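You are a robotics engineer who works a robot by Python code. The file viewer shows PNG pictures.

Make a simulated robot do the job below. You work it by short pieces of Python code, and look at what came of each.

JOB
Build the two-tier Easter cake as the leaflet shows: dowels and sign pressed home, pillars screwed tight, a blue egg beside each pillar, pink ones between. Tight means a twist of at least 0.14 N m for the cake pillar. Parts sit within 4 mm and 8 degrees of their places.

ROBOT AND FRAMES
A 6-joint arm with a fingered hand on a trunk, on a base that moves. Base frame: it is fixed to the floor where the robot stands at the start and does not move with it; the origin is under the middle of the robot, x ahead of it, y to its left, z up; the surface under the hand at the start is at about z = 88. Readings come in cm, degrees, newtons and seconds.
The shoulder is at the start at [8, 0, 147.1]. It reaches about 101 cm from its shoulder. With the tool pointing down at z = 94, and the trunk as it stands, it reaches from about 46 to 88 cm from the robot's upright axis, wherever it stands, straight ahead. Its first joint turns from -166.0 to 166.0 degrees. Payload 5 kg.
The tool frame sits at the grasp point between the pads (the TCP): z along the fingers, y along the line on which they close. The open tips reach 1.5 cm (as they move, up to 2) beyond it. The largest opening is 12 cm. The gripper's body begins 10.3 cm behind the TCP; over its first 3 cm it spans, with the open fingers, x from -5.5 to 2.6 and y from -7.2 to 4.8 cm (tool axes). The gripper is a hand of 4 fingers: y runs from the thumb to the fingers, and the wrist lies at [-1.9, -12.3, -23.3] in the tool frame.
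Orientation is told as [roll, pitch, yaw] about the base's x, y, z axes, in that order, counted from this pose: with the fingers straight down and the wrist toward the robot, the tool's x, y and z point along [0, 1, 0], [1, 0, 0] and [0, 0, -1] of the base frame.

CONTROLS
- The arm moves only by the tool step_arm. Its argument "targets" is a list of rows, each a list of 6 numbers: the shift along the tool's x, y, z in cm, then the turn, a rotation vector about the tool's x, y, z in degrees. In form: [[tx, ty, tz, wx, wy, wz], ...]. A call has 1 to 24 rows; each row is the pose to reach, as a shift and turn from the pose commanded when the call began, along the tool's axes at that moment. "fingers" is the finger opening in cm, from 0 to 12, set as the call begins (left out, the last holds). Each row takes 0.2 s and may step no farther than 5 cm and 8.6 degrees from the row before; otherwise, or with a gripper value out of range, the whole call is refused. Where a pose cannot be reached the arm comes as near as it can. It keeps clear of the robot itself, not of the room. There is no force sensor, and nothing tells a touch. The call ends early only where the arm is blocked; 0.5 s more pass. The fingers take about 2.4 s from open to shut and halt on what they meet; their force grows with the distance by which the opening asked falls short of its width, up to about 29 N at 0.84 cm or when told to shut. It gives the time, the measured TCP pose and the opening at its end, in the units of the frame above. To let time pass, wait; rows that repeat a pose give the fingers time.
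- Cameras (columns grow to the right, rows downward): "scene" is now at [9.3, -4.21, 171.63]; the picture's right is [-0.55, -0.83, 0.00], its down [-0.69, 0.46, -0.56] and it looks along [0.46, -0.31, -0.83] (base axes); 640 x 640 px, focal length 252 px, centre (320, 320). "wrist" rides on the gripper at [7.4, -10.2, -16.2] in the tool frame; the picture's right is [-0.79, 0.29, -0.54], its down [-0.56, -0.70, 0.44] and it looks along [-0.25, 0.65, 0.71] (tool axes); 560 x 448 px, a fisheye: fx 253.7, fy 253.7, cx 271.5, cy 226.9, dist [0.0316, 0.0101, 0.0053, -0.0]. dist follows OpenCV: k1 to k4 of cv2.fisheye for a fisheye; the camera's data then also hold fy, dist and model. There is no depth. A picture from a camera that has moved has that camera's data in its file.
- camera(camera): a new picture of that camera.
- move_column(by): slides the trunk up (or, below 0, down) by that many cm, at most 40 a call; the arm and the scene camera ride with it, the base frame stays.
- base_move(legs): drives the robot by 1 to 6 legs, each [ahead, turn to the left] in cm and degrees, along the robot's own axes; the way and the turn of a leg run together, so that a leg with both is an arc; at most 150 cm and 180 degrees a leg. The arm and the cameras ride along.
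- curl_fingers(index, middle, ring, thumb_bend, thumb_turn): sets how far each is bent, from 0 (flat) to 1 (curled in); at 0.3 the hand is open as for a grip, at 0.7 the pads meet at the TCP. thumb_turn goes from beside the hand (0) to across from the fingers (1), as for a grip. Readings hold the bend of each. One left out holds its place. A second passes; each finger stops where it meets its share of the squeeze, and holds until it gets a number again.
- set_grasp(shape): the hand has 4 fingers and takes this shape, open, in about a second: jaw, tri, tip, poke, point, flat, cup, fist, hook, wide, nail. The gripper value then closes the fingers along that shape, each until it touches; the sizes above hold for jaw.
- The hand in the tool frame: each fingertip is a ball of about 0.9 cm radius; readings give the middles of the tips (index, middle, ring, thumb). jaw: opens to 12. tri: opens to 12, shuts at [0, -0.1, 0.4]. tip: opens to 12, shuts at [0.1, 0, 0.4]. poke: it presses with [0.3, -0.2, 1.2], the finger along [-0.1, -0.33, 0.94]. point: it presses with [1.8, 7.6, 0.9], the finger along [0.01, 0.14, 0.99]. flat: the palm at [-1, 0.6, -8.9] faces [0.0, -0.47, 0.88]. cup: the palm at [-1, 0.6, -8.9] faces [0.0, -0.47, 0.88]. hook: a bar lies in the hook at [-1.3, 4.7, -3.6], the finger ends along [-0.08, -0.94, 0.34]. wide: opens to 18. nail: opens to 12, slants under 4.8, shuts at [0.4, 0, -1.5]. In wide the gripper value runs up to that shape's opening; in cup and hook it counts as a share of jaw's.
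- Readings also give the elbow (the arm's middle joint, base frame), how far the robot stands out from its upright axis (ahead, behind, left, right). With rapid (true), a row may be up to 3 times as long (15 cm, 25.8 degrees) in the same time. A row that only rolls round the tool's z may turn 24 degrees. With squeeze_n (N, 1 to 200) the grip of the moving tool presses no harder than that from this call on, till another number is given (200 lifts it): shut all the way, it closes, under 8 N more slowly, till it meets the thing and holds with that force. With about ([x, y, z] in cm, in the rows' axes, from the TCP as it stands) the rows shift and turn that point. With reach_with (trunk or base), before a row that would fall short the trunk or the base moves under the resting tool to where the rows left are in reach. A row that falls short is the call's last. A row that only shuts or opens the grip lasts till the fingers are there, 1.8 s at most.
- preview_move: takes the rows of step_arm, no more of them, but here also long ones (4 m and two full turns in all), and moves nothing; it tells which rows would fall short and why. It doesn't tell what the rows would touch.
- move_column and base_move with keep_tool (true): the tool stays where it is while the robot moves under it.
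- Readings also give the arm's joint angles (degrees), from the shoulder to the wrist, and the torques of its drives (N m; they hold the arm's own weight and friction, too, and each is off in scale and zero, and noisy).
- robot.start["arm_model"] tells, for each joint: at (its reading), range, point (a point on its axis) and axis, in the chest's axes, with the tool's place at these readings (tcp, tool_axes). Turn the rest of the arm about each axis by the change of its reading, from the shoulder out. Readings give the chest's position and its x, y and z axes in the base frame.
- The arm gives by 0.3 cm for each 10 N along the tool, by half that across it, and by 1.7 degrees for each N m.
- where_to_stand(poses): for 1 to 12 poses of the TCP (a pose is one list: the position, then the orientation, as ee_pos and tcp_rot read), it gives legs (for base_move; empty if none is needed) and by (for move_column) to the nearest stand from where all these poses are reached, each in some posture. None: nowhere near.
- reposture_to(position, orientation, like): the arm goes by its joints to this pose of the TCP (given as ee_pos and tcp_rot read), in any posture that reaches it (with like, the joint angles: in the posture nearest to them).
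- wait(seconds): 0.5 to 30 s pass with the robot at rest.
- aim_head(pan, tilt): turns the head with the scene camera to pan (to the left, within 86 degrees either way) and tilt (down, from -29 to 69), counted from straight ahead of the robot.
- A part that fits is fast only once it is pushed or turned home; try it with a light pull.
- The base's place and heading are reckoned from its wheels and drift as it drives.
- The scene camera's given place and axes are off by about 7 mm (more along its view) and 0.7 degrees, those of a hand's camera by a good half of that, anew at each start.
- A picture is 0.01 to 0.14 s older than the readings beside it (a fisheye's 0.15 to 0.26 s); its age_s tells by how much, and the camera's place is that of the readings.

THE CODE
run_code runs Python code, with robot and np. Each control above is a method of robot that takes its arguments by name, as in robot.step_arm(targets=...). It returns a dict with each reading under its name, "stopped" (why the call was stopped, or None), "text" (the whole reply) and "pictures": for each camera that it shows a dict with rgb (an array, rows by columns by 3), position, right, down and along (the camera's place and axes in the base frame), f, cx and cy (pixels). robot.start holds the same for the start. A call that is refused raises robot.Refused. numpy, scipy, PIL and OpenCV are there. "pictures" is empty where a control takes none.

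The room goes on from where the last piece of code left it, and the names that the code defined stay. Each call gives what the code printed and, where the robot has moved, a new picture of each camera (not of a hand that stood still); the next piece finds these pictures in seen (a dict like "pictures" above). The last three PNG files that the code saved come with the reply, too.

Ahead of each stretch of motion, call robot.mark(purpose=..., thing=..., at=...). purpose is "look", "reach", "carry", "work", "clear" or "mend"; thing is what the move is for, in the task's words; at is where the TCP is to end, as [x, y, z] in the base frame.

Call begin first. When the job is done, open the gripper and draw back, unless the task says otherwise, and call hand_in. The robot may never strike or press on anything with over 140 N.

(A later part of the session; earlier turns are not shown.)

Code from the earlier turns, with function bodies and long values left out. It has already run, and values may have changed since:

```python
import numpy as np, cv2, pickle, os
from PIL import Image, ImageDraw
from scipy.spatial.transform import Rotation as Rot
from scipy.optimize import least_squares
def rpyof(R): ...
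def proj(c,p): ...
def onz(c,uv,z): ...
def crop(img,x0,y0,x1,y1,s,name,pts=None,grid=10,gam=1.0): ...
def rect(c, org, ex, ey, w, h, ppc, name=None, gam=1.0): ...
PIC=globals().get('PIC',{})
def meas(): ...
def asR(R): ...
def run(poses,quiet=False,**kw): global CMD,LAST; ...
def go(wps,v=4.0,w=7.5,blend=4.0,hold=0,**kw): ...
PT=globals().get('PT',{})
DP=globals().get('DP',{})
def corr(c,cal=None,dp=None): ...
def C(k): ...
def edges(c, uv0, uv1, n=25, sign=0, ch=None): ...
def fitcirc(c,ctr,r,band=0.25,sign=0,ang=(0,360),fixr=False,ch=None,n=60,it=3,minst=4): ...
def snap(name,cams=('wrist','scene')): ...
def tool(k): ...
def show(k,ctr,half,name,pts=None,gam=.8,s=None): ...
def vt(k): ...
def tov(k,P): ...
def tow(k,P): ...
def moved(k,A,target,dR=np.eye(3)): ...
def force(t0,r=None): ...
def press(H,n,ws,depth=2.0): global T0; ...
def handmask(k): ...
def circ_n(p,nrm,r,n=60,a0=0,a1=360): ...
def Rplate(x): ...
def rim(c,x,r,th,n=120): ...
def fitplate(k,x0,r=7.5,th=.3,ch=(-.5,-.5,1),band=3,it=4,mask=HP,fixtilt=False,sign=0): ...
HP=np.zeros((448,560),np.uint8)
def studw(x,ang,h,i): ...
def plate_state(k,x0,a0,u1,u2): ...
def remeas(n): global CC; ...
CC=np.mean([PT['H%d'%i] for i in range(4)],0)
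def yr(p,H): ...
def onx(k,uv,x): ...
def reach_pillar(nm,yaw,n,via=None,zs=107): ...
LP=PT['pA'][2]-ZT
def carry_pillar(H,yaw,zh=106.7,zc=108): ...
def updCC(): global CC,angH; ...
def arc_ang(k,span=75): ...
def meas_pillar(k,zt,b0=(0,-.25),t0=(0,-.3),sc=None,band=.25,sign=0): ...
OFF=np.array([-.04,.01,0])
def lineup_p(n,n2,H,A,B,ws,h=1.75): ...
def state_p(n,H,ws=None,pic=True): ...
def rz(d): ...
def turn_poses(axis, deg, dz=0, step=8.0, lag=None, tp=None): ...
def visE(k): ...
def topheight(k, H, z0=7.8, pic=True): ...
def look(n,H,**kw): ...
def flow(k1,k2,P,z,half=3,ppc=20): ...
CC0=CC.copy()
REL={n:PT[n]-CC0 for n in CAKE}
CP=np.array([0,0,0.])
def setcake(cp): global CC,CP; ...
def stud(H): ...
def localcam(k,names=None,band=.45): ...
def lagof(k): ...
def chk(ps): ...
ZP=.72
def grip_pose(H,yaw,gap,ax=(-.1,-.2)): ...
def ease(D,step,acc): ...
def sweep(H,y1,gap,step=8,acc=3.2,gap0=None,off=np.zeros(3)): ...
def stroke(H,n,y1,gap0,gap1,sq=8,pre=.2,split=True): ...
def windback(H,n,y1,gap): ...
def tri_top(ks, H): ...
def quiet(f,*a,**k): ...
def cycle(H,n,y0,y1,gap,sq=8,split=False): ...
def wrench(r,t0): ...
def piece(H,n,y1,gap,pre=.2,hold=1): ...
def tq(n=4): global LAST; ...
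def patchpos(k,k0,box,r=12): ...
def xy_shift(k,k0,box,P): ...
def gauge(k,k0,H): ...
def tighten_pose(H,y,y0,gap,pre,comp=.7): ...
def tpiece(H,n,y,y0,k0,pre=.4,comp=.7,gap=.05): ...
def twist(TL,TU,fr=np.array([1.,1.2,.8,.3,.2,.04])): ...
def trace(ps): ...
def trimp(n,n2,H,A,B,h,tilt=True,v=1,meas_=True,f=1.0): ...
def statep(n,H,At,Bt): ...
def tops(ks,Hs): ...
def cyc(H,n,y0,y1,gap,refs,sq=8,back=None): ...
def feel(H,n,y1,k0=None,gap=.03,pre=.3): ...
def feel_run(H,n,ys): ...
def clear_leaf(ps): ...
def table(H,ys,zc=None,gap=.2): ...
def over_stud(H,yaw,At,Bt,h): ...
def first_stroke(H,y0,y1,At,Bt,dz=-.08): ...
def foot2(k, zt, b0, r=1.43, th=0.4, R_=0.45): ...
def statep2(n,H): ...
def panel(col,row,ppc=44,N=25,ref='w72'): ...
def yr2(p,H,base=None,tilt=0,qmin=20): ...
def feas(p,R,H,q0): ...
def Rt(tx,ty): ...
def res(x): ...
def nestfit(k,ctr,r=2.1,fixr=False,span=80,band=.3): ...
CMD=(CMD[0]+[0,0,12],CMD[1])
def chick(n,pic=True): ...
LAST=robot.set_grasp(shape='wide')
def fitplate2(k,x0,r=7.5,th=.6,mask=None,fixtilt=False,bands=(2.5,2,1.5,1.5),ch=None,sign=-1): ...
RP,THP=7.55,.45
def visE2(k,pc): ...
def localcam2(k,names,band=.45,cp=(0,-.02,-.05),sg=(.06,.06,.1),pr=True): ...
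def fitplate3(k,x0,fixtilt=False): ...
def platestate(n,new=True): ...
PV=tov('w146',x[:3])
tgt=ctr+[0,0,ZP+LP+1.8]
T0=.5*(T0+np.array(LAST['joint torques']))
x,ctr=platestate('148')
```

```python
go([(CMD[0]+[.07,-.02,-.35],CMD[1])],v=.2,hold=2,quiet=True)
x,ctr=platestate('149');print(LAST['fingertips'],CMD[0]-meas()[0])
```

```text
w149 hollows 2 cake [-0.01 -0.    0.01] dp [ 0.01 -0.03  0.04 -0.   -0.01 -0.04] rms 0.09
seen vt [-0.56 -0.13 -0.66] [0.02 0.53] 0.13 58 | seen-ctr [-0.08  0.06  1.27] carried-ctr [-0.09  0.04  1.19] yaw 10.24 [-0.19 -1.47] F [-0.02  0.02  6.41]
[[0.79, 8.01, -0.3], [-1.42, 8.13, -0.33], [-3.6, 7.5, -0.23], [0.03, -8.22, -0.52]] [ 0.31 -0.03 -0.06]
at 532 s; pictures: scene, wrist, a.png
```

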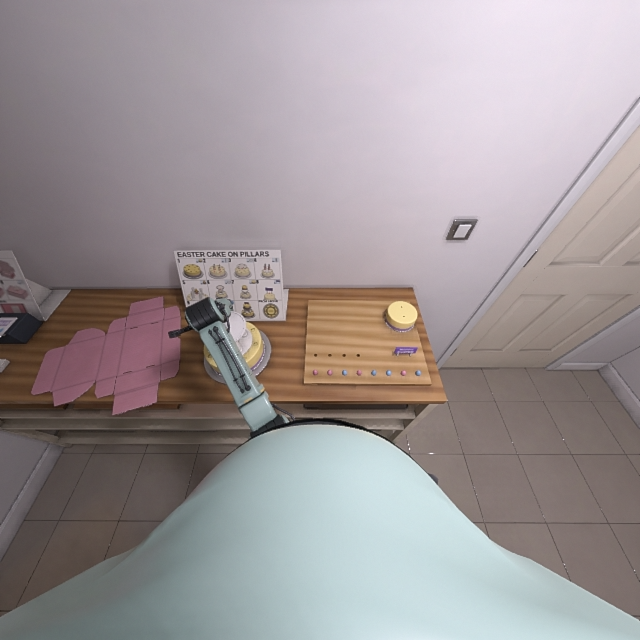

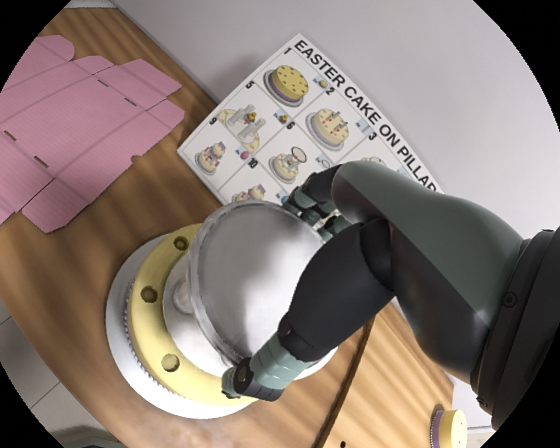

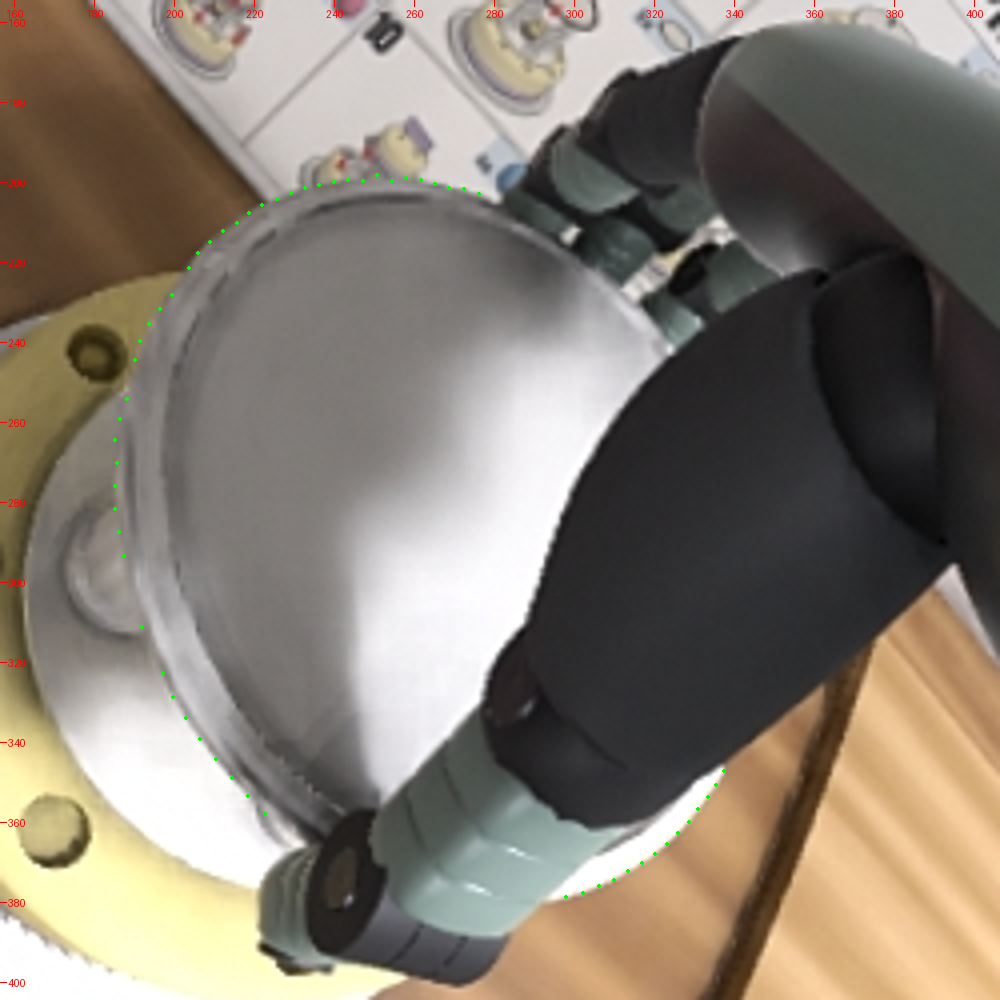

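```python
for k in ['w38','w39','w40','w41','w42','w43','w44','w45']: print(k,PIC[k]['rpy'],PIC[k]['ee'])
print([n for n in PT])
ims=[cv2.resize(PIC[k]['rgb'][130:448,120:438],(477,477),interpolation=cv2.INTER_CUBIC) for k in ['w38','w39','w40','w41','w43','w44']]
Image.fromarray(np.vstack([np.hstack(ims[:3]),np.hstack(ims[3:])])).save('a.png')
```

```text
w38 [ 0.   0.  13.9] [ 64.23 -61.97 100.9 ]
w39 [ 0.1  0.1 13.9] [ 64.44 -61.85  90.14]
w40 [ 0.  -0.6 14. ] [ 64.59 -61.91  90.56]
w41 [ 0.  0. 14.] [ 64.57 -61.72  93.82]
w42 [0.1 0.1 9.9] [ 60.17 -10.04  99.96]
w43 [ 0.7 -1.   9. ] [60.62 -9.67 98.32]
w44 [ 0.7 -1.   8.5] [60.44 -9.89 98.23]
w45 [ 0.7 -1.   8.5] [60.51 -9.92 97.39]
['d0', 'd1', 'd2', 'd3', 'e0', 'e1', 'e2', 'e3', 'e4', 'e5', 'e6', 'e7', 'h0', 'h1', 'head', 'pA', 'pB', 'pC', 'pD', 'tc', 'tc2', 'tc3', 'H0', 'H1', 'H2', 'H3', 'E1', 'E2', 'E0', 'E3', 'E4', 'E5', 'E6', 'E7']
at 532 s; pictures: a.png
```

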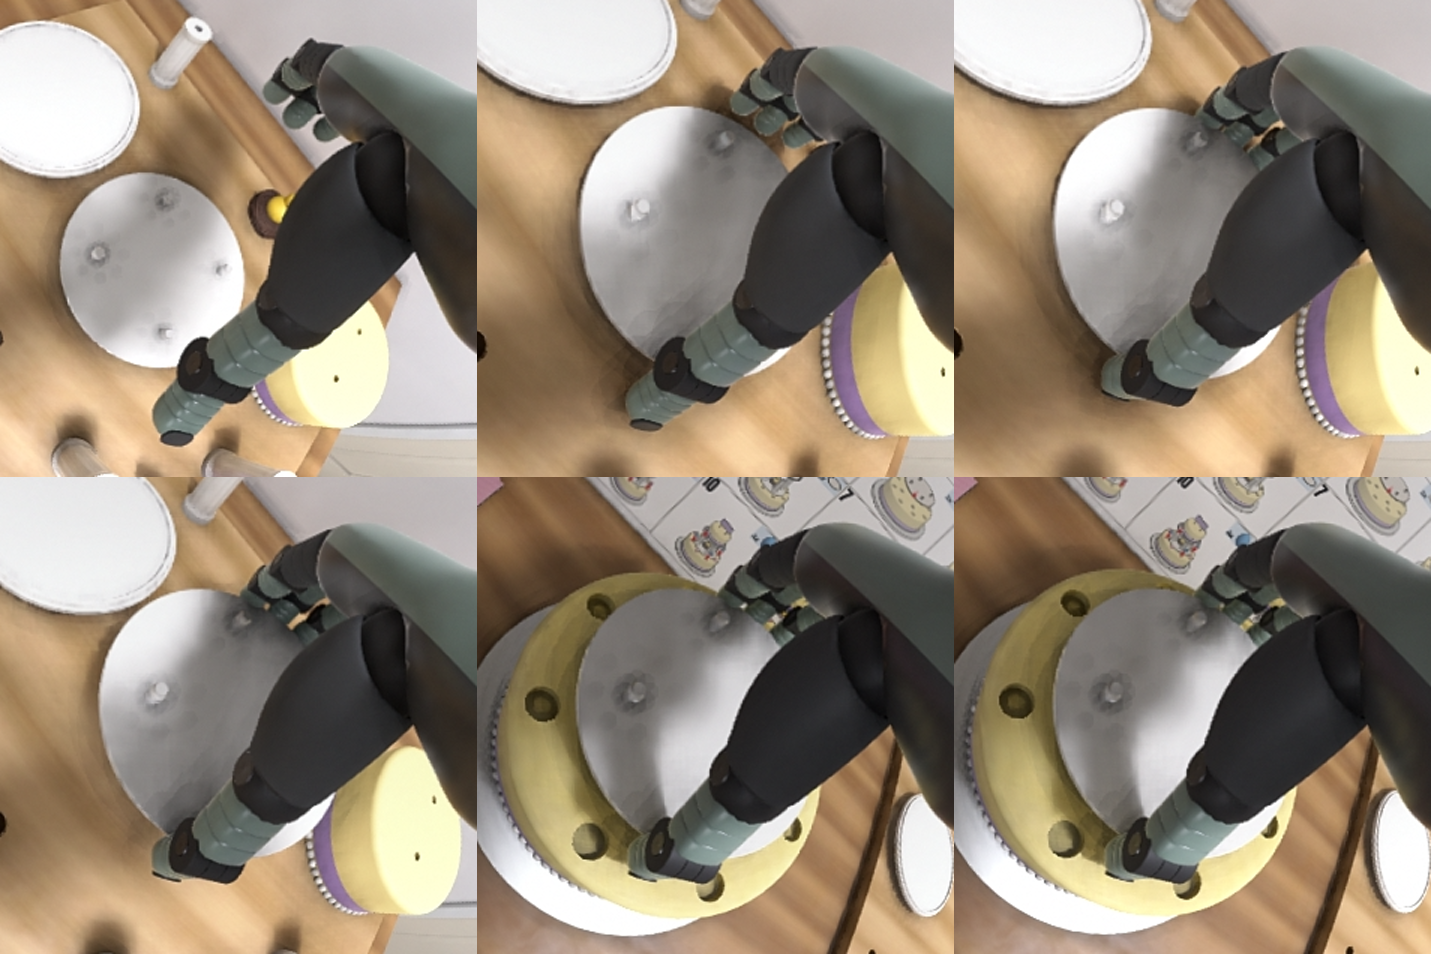

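```python
ims=[]
for k,pts in [('w38',[(186,299),(230.5,263),(269,309),(231,352)]),('w39',[(228,269),(284,222)]),('w40',[(226,270),(282,223)]),('w41',[(226,272),(282,225)]),('w45',[(226,272),(282,225)])]:
    for u,v in pts: ims.append(np.array(crop(PIC[k],u-12,v-12,u+12,v+12,12,None,grid=5,gam=1.2)))
ims=[a[:288,:288] for a in ims]
Image.fromarray(np.vstack([np.hstack(ims[i:i+4]) for i in (0,4,8)])).save('a.png')
```

```text
at 532 s; pictures: a.png
```

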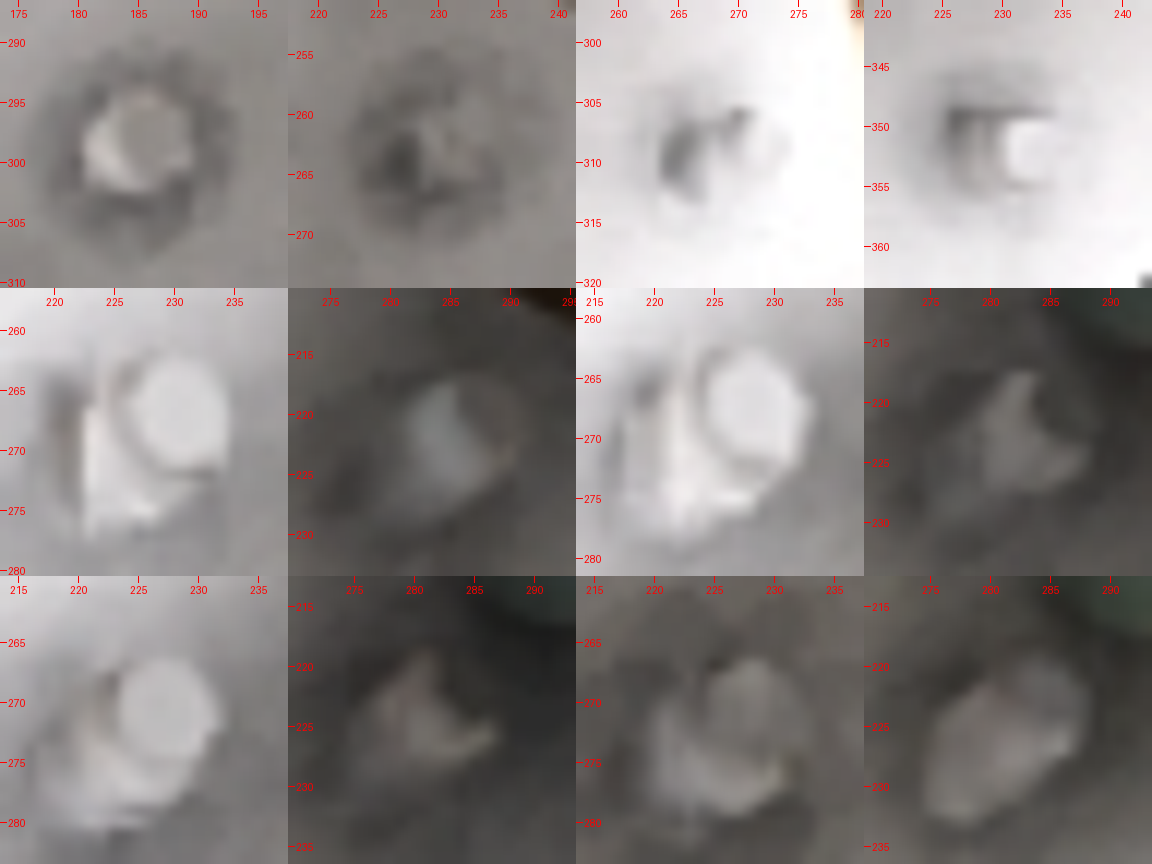

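```python
def ang(k,uvs,z):
    P_=np.array([onz(C(k),u,z) for u in uvs]);d=P_[1]-P_[0];return P_,np.degrees(np.arctan2(d[1],d[0])),np.linalg.norm(d)
for z in [91.9,92.1,92.3]:
    P_=np.array([onz(C('w38'),u,z) for u in [(186.3,297.6),(232.3,260.8),(271.2,308.5),(233.2,352)]]);c_=P_.mean(0);D=P_-c_
    print(z,c_,np.linalg.norm(D,axis=1),(np.degrees(np.arctan2(D[:,1],D[:,0]))-45+45)%90-45)
for k,uvs,z in [('w39',[(230.6,267),(288.4,219.6)],92.1),('w40',[(228.6,267.2),(286.4,219.8)],92.1),('w41',[(227.4,270.4),(285.3,222.4)],92.1+3.1),('w45',[(228.5,271),(285.0,222.8)],98.6)]:
    P_,a,L_=ang(k,uvs,z);print(k,'%.1f'%a,'%.2f'%L_,P_[0],'hand yaw %.1f'%rpyof(vt(k)[1])[2])
```

```text
91.9 [ 64.77 -62.6   91.9 ] [5.16 5.17 5.1  5.2 ] [-8.16 -7.   -7.91 -6.29]
92.1 [ 64.67 -62.56  92.1 ] [5.12 5.13 5.06 5.15] [-8.16 -7.   -7.91 -6.29]
92.3 [ 64.57 -62.52  92.3 ] [5.08 5.09 5.02 5.11] [-8.16 -7.   -7.91 -6.29]
w39 -7.5 7.25 [ 61.48 -58.47  92.1 ] hand yaw 14.2
w40 -7.3 7.48 [ 61.74 -58.45  92.1 ] hand yaw 14.3
w41 -7.3 7.41 [ 61.68 -58.5   95.2 ] hand yaw 14.2
w45 -12.3 7.51 [57.96 -6.44 98.6 ] hand yaw 8.7
at 532 s; pictures: none, as the robot has not moved
```

```python
robot.mark(purpose="work",thing="top plate",at=[float(CMD[0][0]),float(CMD[0][1]),104.9])
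P0,R0c=CMD[0].copy(),CMD[1].copy();PC=np.r_[x[:2]+(CMD[0]-meas()[0])[:2],P0[2]]
def wig(a,d=(0,0,0)): return (PC+rz(a)@(P0-PC)+np.array(d,float),rz(a)@R0c)
run([wig(-.8,(-.1,0,.05)),wig(-1.6,(-.1,0,.05)),wig(-1.6,(-.1,0,.05)),wig(-1.6,(-.1,0,.05))],quiet=True)
x,ctr=platestate('150');print(LAST['fingertips'],CMD[0]-meas()[0],LAST['joint torques'])
```

```text
w150 hollows 2 cake [-0.01  0.01  0.09] dp [ 0.02 -0.06  0.06 -0.   -0.02 -0.1 ] rms 0.20
seen vt [-0.58 -0.11 -0.64] [-1.69  0.96] 0.10 52 | seen-ctr [-0.07 -0.    1.24] carried-ctr [-0.1   0.    1.17] yaw 8.96 [-0.1  -1.11] F [-0.32 -0.72  6.09]
[[0.79, 8.01, -0.3], [-1.42, 8.13, -0.33], [-3.54, 7.61, -0.21], [0.03, -8.22, -0.52]] [ 0.17  0.03 -0.02] [-0.28, 16.81, -2.8, 7.1, 0.02, 0.55, 0.05]
at 533 s; pictures: scene, wrist, a.png
```

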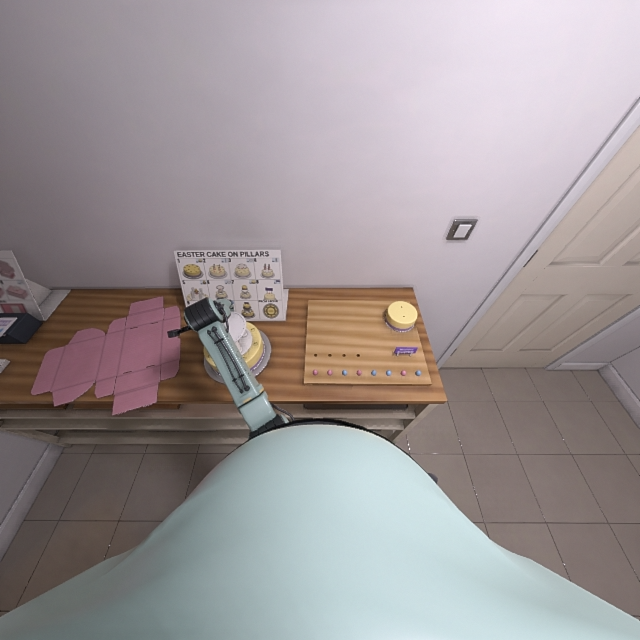

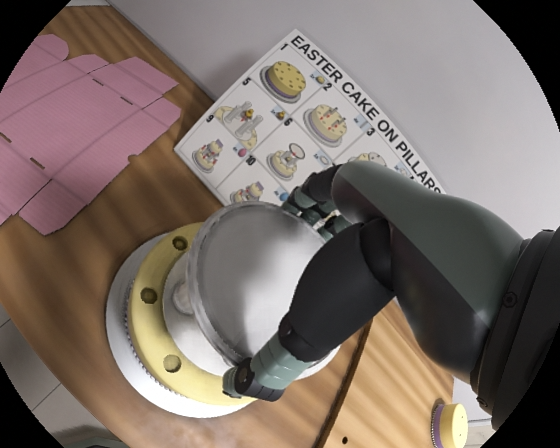

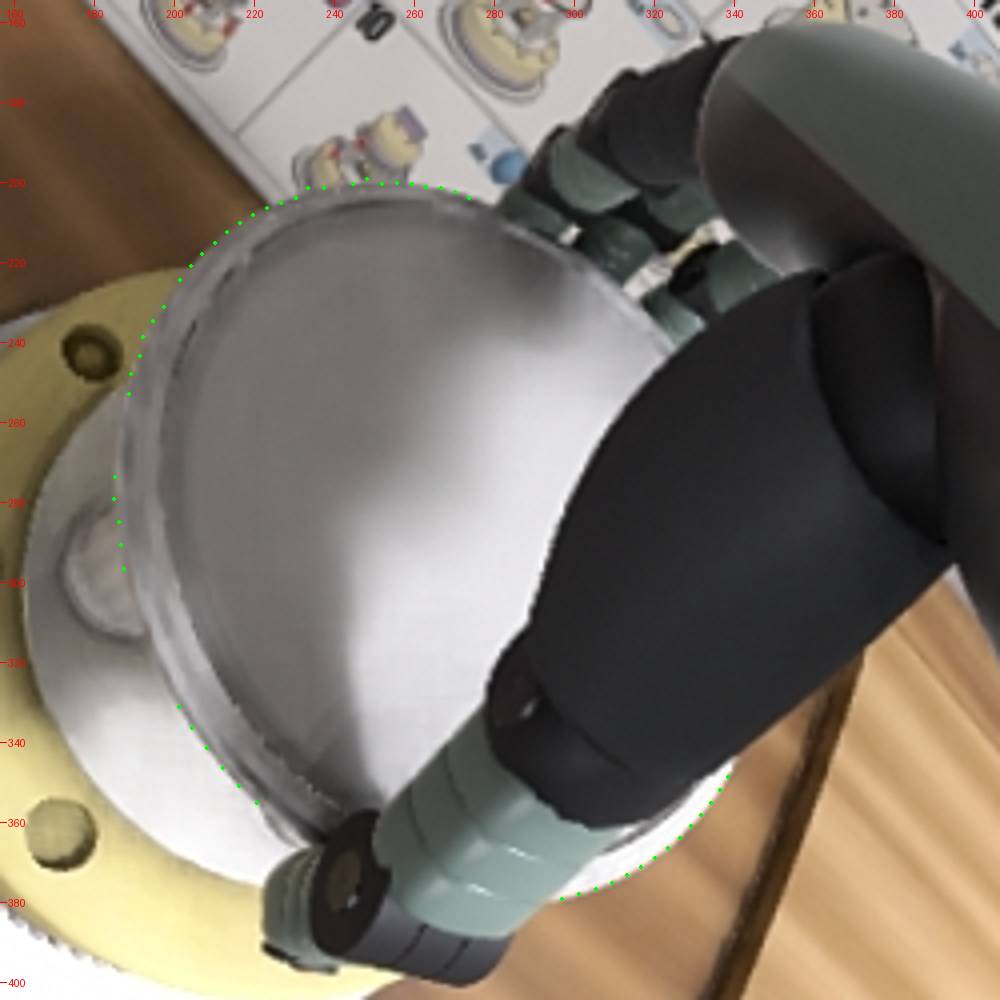

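```python
run([wig(-1.0,(.02,0,.05)),wig(-.3,(.13,0,.05)),wig(-.1,(.15,0,.05)),wig(-.1,(.15,0,.05)),wig(-.1,(.15,0,.05))],quiet=True)
x,ctr=platestate('151');print(LAST['fingertips'],CMD[0]-meas()[0],LAST['joint torques'])
```

```text
w151 hollows 1 cake [-0.03 -0.01 -0.05] dp [ 0.07 -0.01  0.01 -0.01 -0.02  0.  ] rms 0.01
seen vt [-0.57 -0.15 -0.59] [-0.14  0.37] 0.18 54 | seen-ctr [0.11 0.   0.81] carried-ctr [ 0.11 -0.    0.79] yaw 10.61 [-0.09 -1.45] F [-0.01 -0.81 -0.01]
[[0.79, 8.01, -0.3], [-1.42, 8.13, -0.33], [-3.64, 7.51, -0.17], [0.13, -8.16, -0.51]] [0.41 0.13 0.3 ] [-0.57, 20.78, -1.98, 9.6, -0.08, 1.26, 0.1]
at 534 s; pictures: scene, wrist, a.png
```

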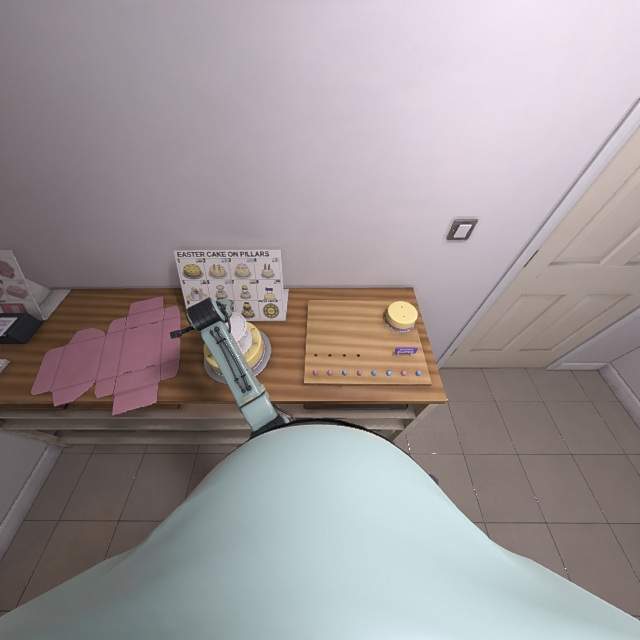

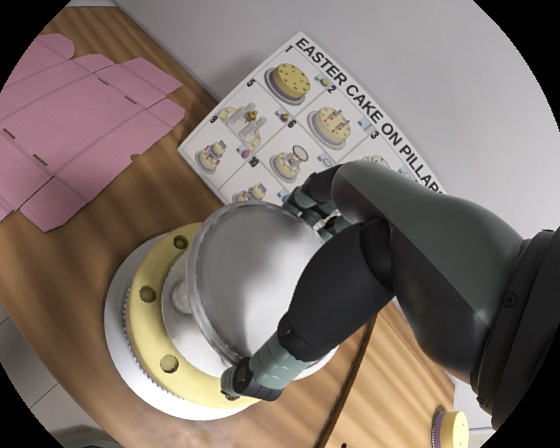

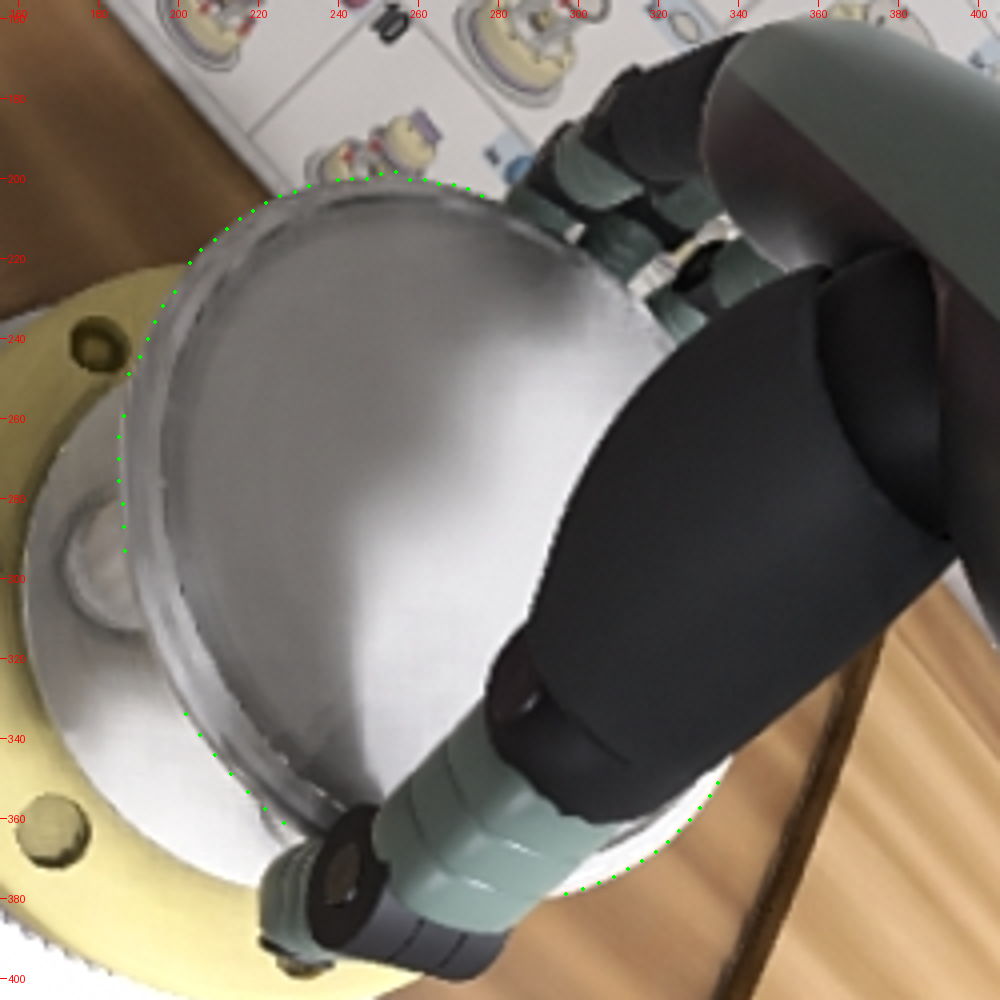

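```python
robot.mark(purpose="work",thing="top plate",at=[60.2,-10.07,104.75])
go([(CMD[0]+[0,0,-.35],CMD[1])],v=.2,hold=2)
x,ctr=platestate('152')
```

```text
t 535.1 pos [60.25, -10.02, 104.75] rot [0.1, -1.5, 10.4] w 14.28 q [-34.2, 21.1, 0.0, 99.7, -10.4, -83.8, 14.6] stop None
w152 hollows 2 cake [-0.   -0.01  0.05] dp [ 0.01 -0.02  0.05  0.   -0.01 -0.07] rms 0.13
seen vt [-0.59 -0.16 -0.58] [-0.41  0.29] 0.10 53 | seen-ctr [0.14 0.02 0.43] carried-ctr [0.15 0.04 0.43] yaw 10.50 [-0.08 -1.46] F [ 0.21 -0.53  0.5 ]
at 535 s; pictures: scene, wrist, a.png
```

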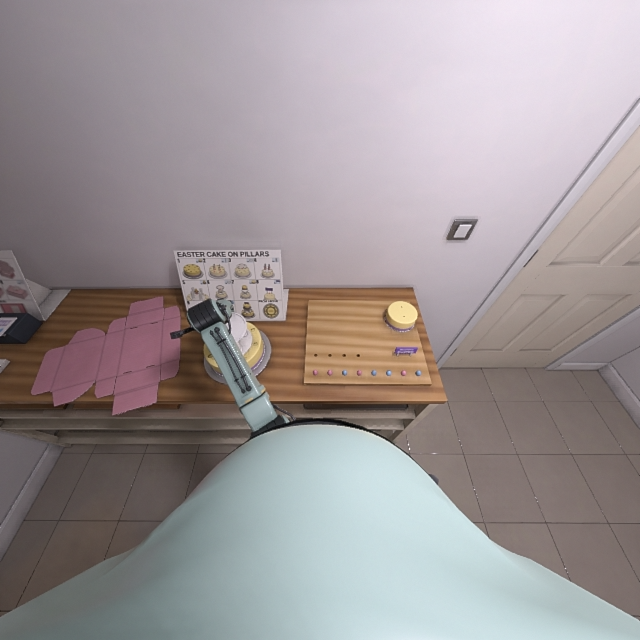

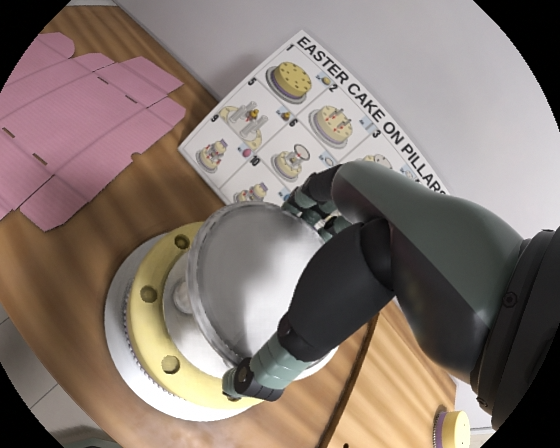

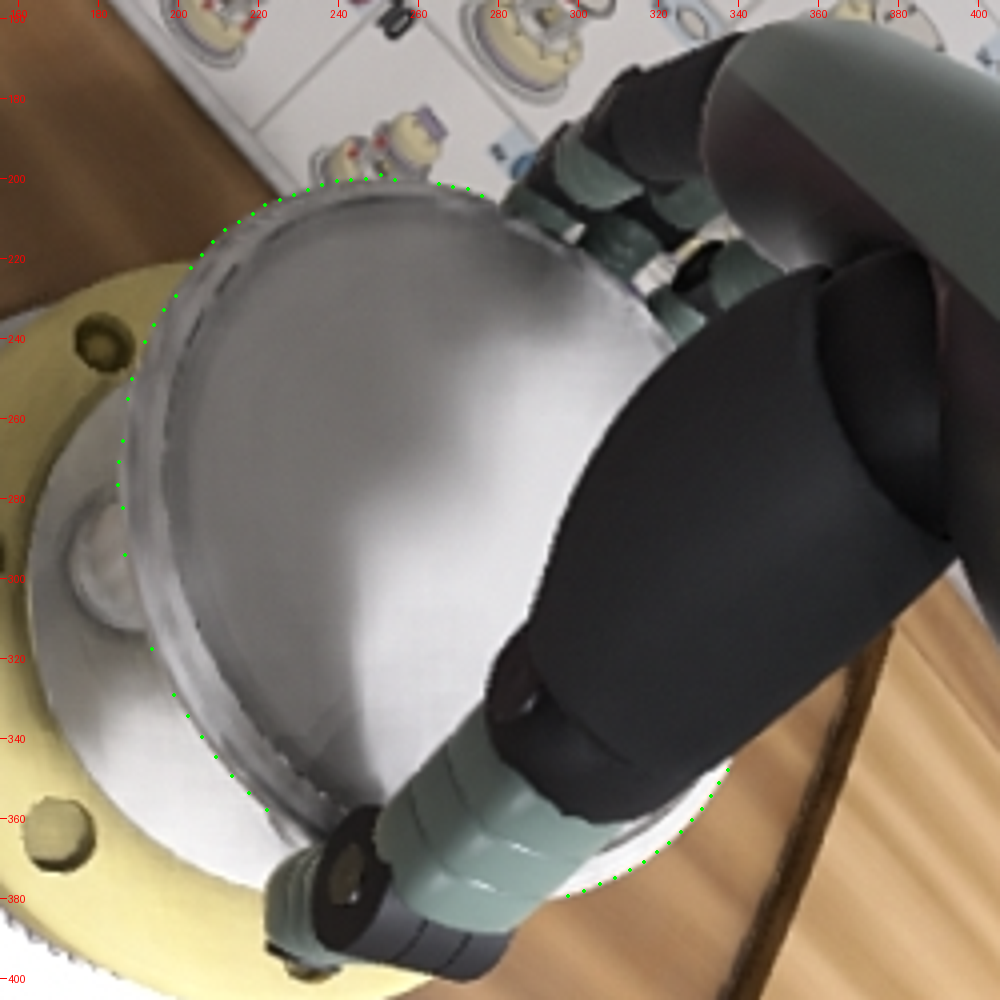

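```python
go([(CMD[0]+[0,0,-.3],CMD[1])],v=.2,hold=2)
x,ctr=platestate('153')
```

```text
t 536.0 pos [60.33, -9.95, 104.71] rot [0.3, -1.4, 10.2] w 14.27 q [-34.2, 20.9, 0.0, 99.8, -10.4, -83.7, 14.7] stop None
w153 hollows 2 cake [ 0.01 -0.   -0.05] dp [-0.02 -0.04  0.   -0.01  0.01 -0.01] rms 0.01
seen vt [-0.59 -0.17 -0.63] [0.37 0.57] 0.12 51 | seen-ctr [ 0.04 -0.02  0.37] carried-ctr [0.06 0.01 0.3 ] yaw 10.43 [ 0.02 -1.41] F [ 0.89 -0.01  2.6 ]
at 536 s; pictures: scene, wrist, a.png
```

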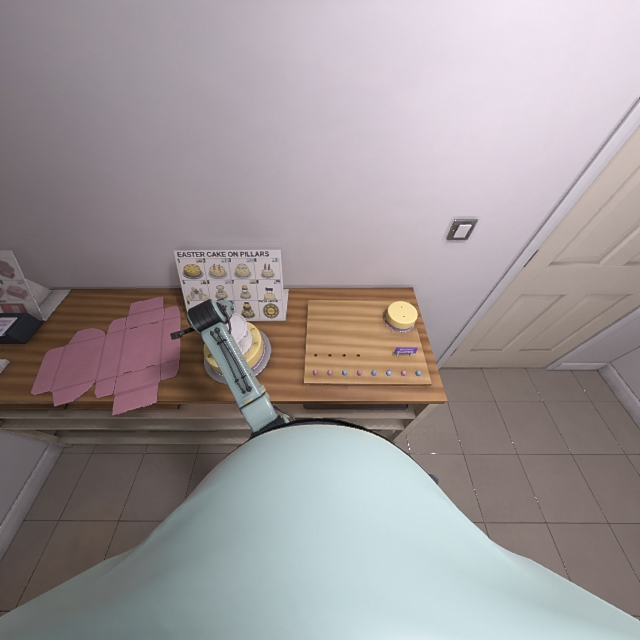

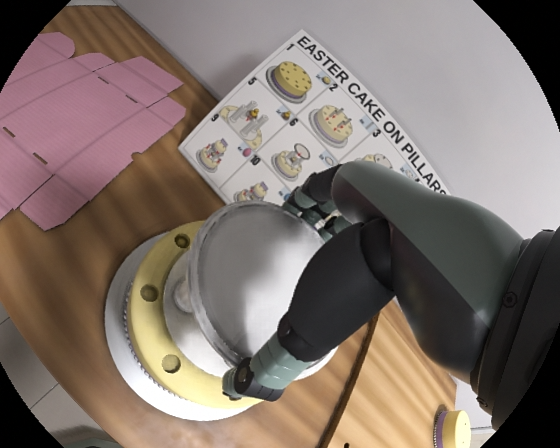

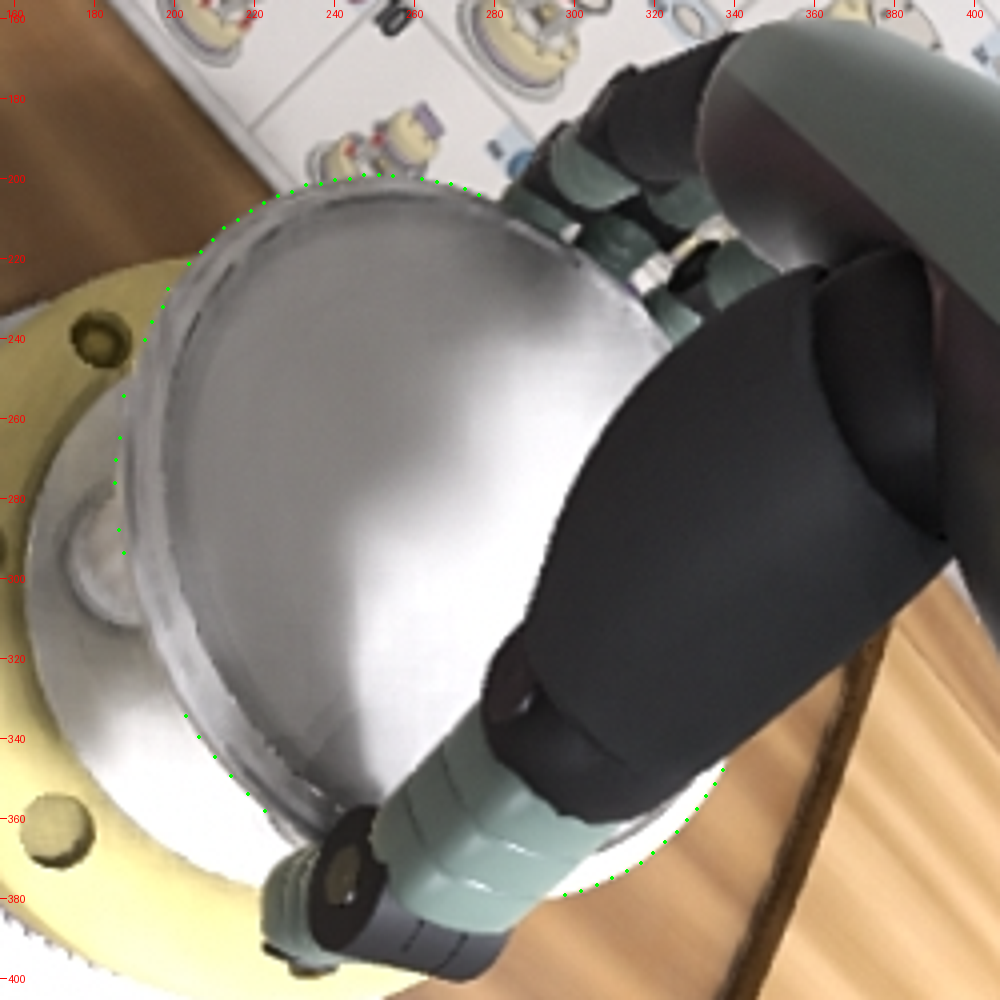

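```python
import inspect
for i,k in enumerate(['w107','w143','w109']):
    print(k,tool(k)[0],C(k)['position'] if isinstance(C(k),dict) else None)
    show(k,[66.9,-78.1,93],70,'abc'[i]+'.png',gam=1)
```

```text
w107 [ 55.02 -76.14  96.51] [ 58.55 -64.15 112.54]
w143 [ 68.77 -46.15  90.47] [ 56.91 -41.61 106.35]
w109 [ 55.18 -75.85  96.4 ] [ 58.7  -63.85 112.43]
at 536 s; pictures: a.png, b.png, c.png
```

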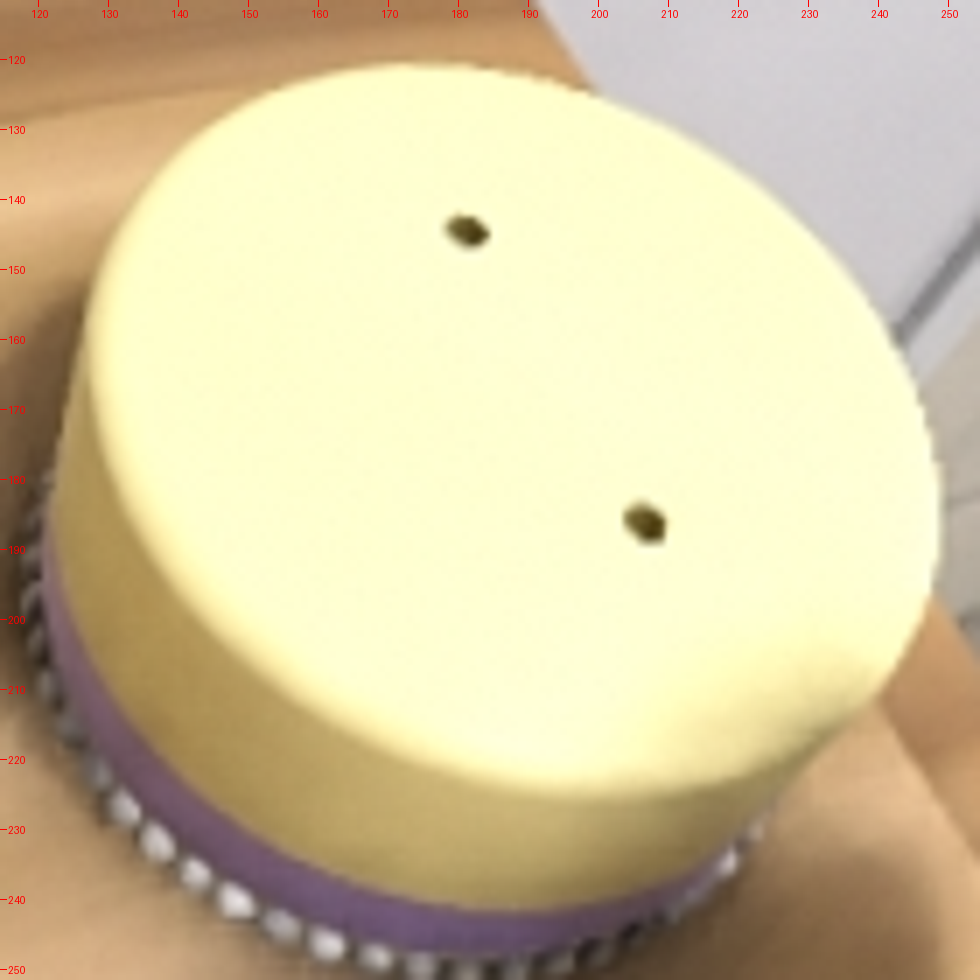

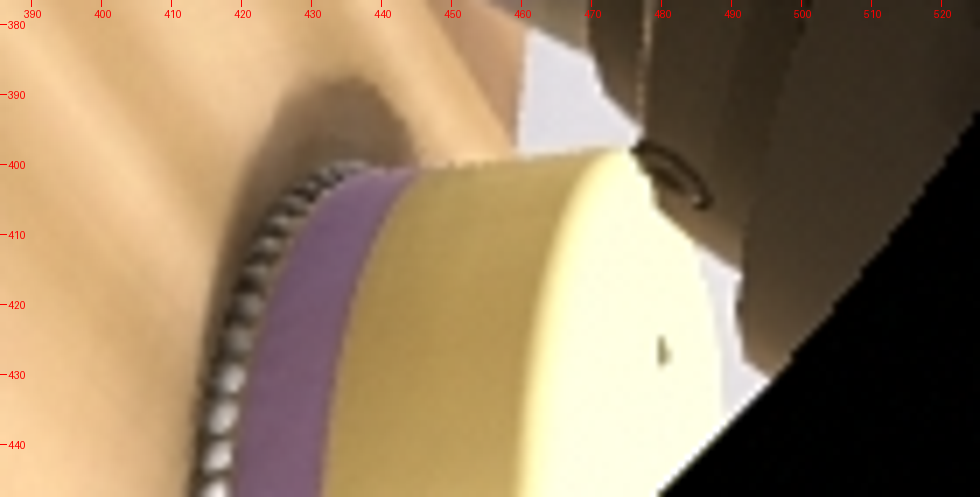

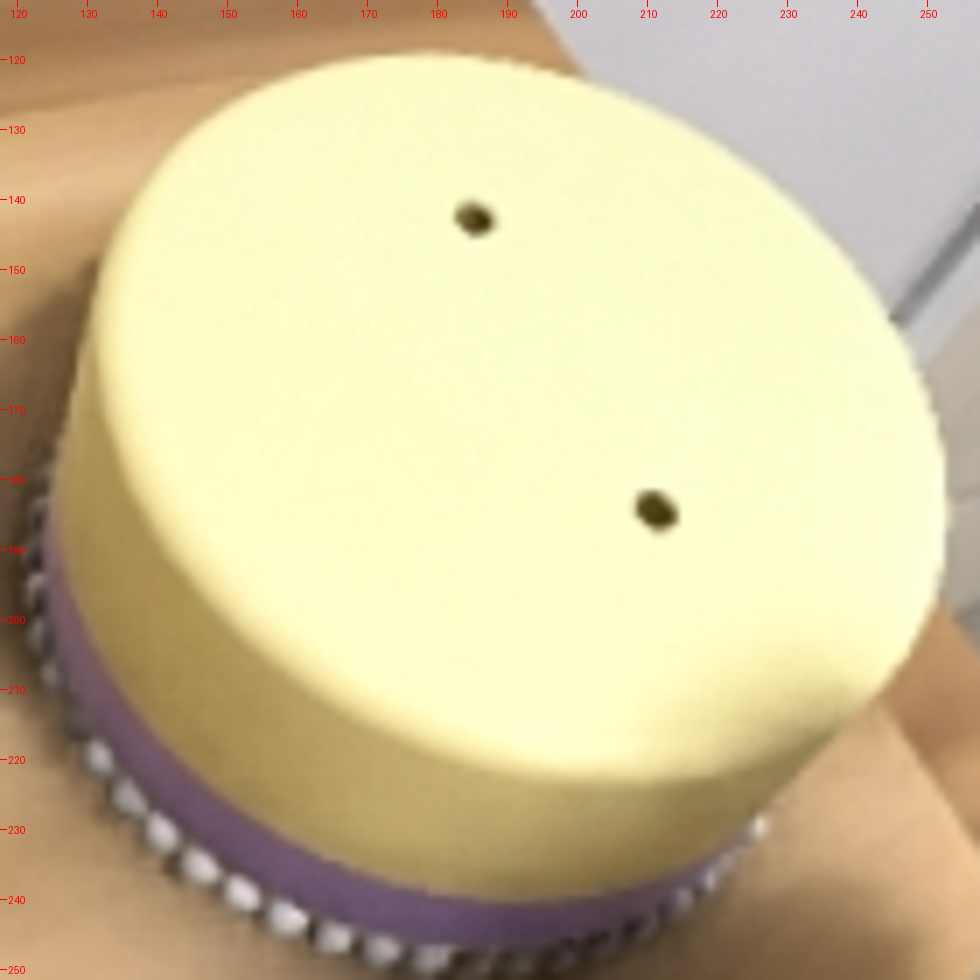

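```python
RB=np.array([74.35,-29.9,88.5]);RT=np.array([89.3,-31.7,114.4]);ey_=np.array([np.sin(np.radians(7.3)),np.cos(np.radians(7.3)),0]);dn=(RB-RT)/np.linalg.norm(RB-RT)
print(np.linalg.norm(RB-RT))
org=RT+ey_*44
# rank pictures by resolution on the lower right panels
res=[]
for k in PIC:
    try:
        c=C(k);P=org-ey_*36+dn*17
        a=np.array(proj(c,P));b=np.array(proj(c,P-ey_));d=np.array(proj(c,P+dn))
        if k[0]=='w' and 20<a[0]<540 and 20<a[1]<430:
            res.append((abs(np.cross(b-a,d-a))**.5,k,a.round()))
    except Exception as e: pass
res.sort(key=lambda t:-t[0]);print(res[:40])
```

```text
29.959180562892577
[(np.float64(8.833279762684212), 'w138', array([445., 403.])), (np.float64(8.780132989875435), 'w137', array([443., 403.])), (np.float64(8.577714507824526), 'w136', array([437., 404.])), (np.float64(8.577672166583469), 'w135', array([437., 404.])), (np.float64(8.342096805033414), 'w102a', array([104., 144.])), (np.float64(8.315869563215013), 'w103a', array([105., 142.])), (np.float64(8.291964777687143), 'w101a', array([104., 146.])), (np.float64(8.190203565586867), 'w660', array([372., 429.])), (np.float64(8.098822123861321), 'w100a', array([111., 145.])), (np.float64(8.073994777647046), 'w106', array([125., 135.])), (np.float64(7.9884888994391945), 'w105', array([126., 137.])), (np.float64(7.493532729023117), 'w144', array([211.,  33.])), (np.float64(7.411495058657996), 'w141', array([214.,  30.])), (np.float64(7.319130166525839), 'w140', array([397., 407.])), (np.float64(7.313988410593681), 'w139', array([396., 407.])), (np.float64(7.274810404317943), 'w104_2', array([179., 130.])), (np.float64(7.120510836273853), 'w133', array([391., 408.])), (np.float64(7.120234308029631), 'w134', array([391., 407.])), (np.float64(7.12015780315822), 'w6',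 array([107.,  85.])), (np.float64(6.956608754037753), 'w53', array([383., 358.])), (np.float64(6.875443084115204), 'w661', array([389., 346.])), (np.float64(6.8636001251192775), 'w28', array([327., 166.])), (np.float64(6.780369712863773), 'w104_1', array([234., 138.])), (np.float64(6.726062920545192), 'w2', array([99., 97.])), (np.float64(6.652734791400539), 'w120a', array([182.,  92.])), (np.float64(6.644105716624073), 'w117a', array([181.,  95.])), (np.float64(6.621067824212012), 'w118a', array([183.,  92.])), (np.float64(6.615355251568798), 'w119a', array([182.,  94.])), (np.float64(6.588739659119234), 'w15', array([302., 162.])), (np.float64(6.558669263706637), 'w116a', array([192.,  93.])), (np.float64(6.547001289154358), 'w87a', array([127.,  81.])), (np.float64(6.5435479287529965), 'w88a', array([126.,  81.])), (np.float64(6.512348849758789), 'w29', array([307., 184.])), (np.float64(6.508556418731035), 'w86a', array([128.,  83.])), (np.float64(6.503969489242621), 'w84', array([126.,  82.])), (np.float64(6.498891024201247), 'w85a', array([128.,  81.])), (np.float64(6.491619586026794), 'w104_0', array([292., 170.])), (np.float64(6.479623792355598), 'w30', array([306., 185.])), (np.float64(6.385070424167086), 'w13', array([292., 172.])), (np.float64(6.327031651816276), 'w45', array([400., 219.]))]
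at 536 s; pictures: none, as the robot has not moved
```

```python
for i,k in enumerate(['w28','w144','w102a']):
    rect(C(k),org+ey_*1-dn*1,-ey_,dn,47,32,26,name='abc'[i]+'.png')
```

```text
at 536 s; pictures: a.png, b.png, c.png
```

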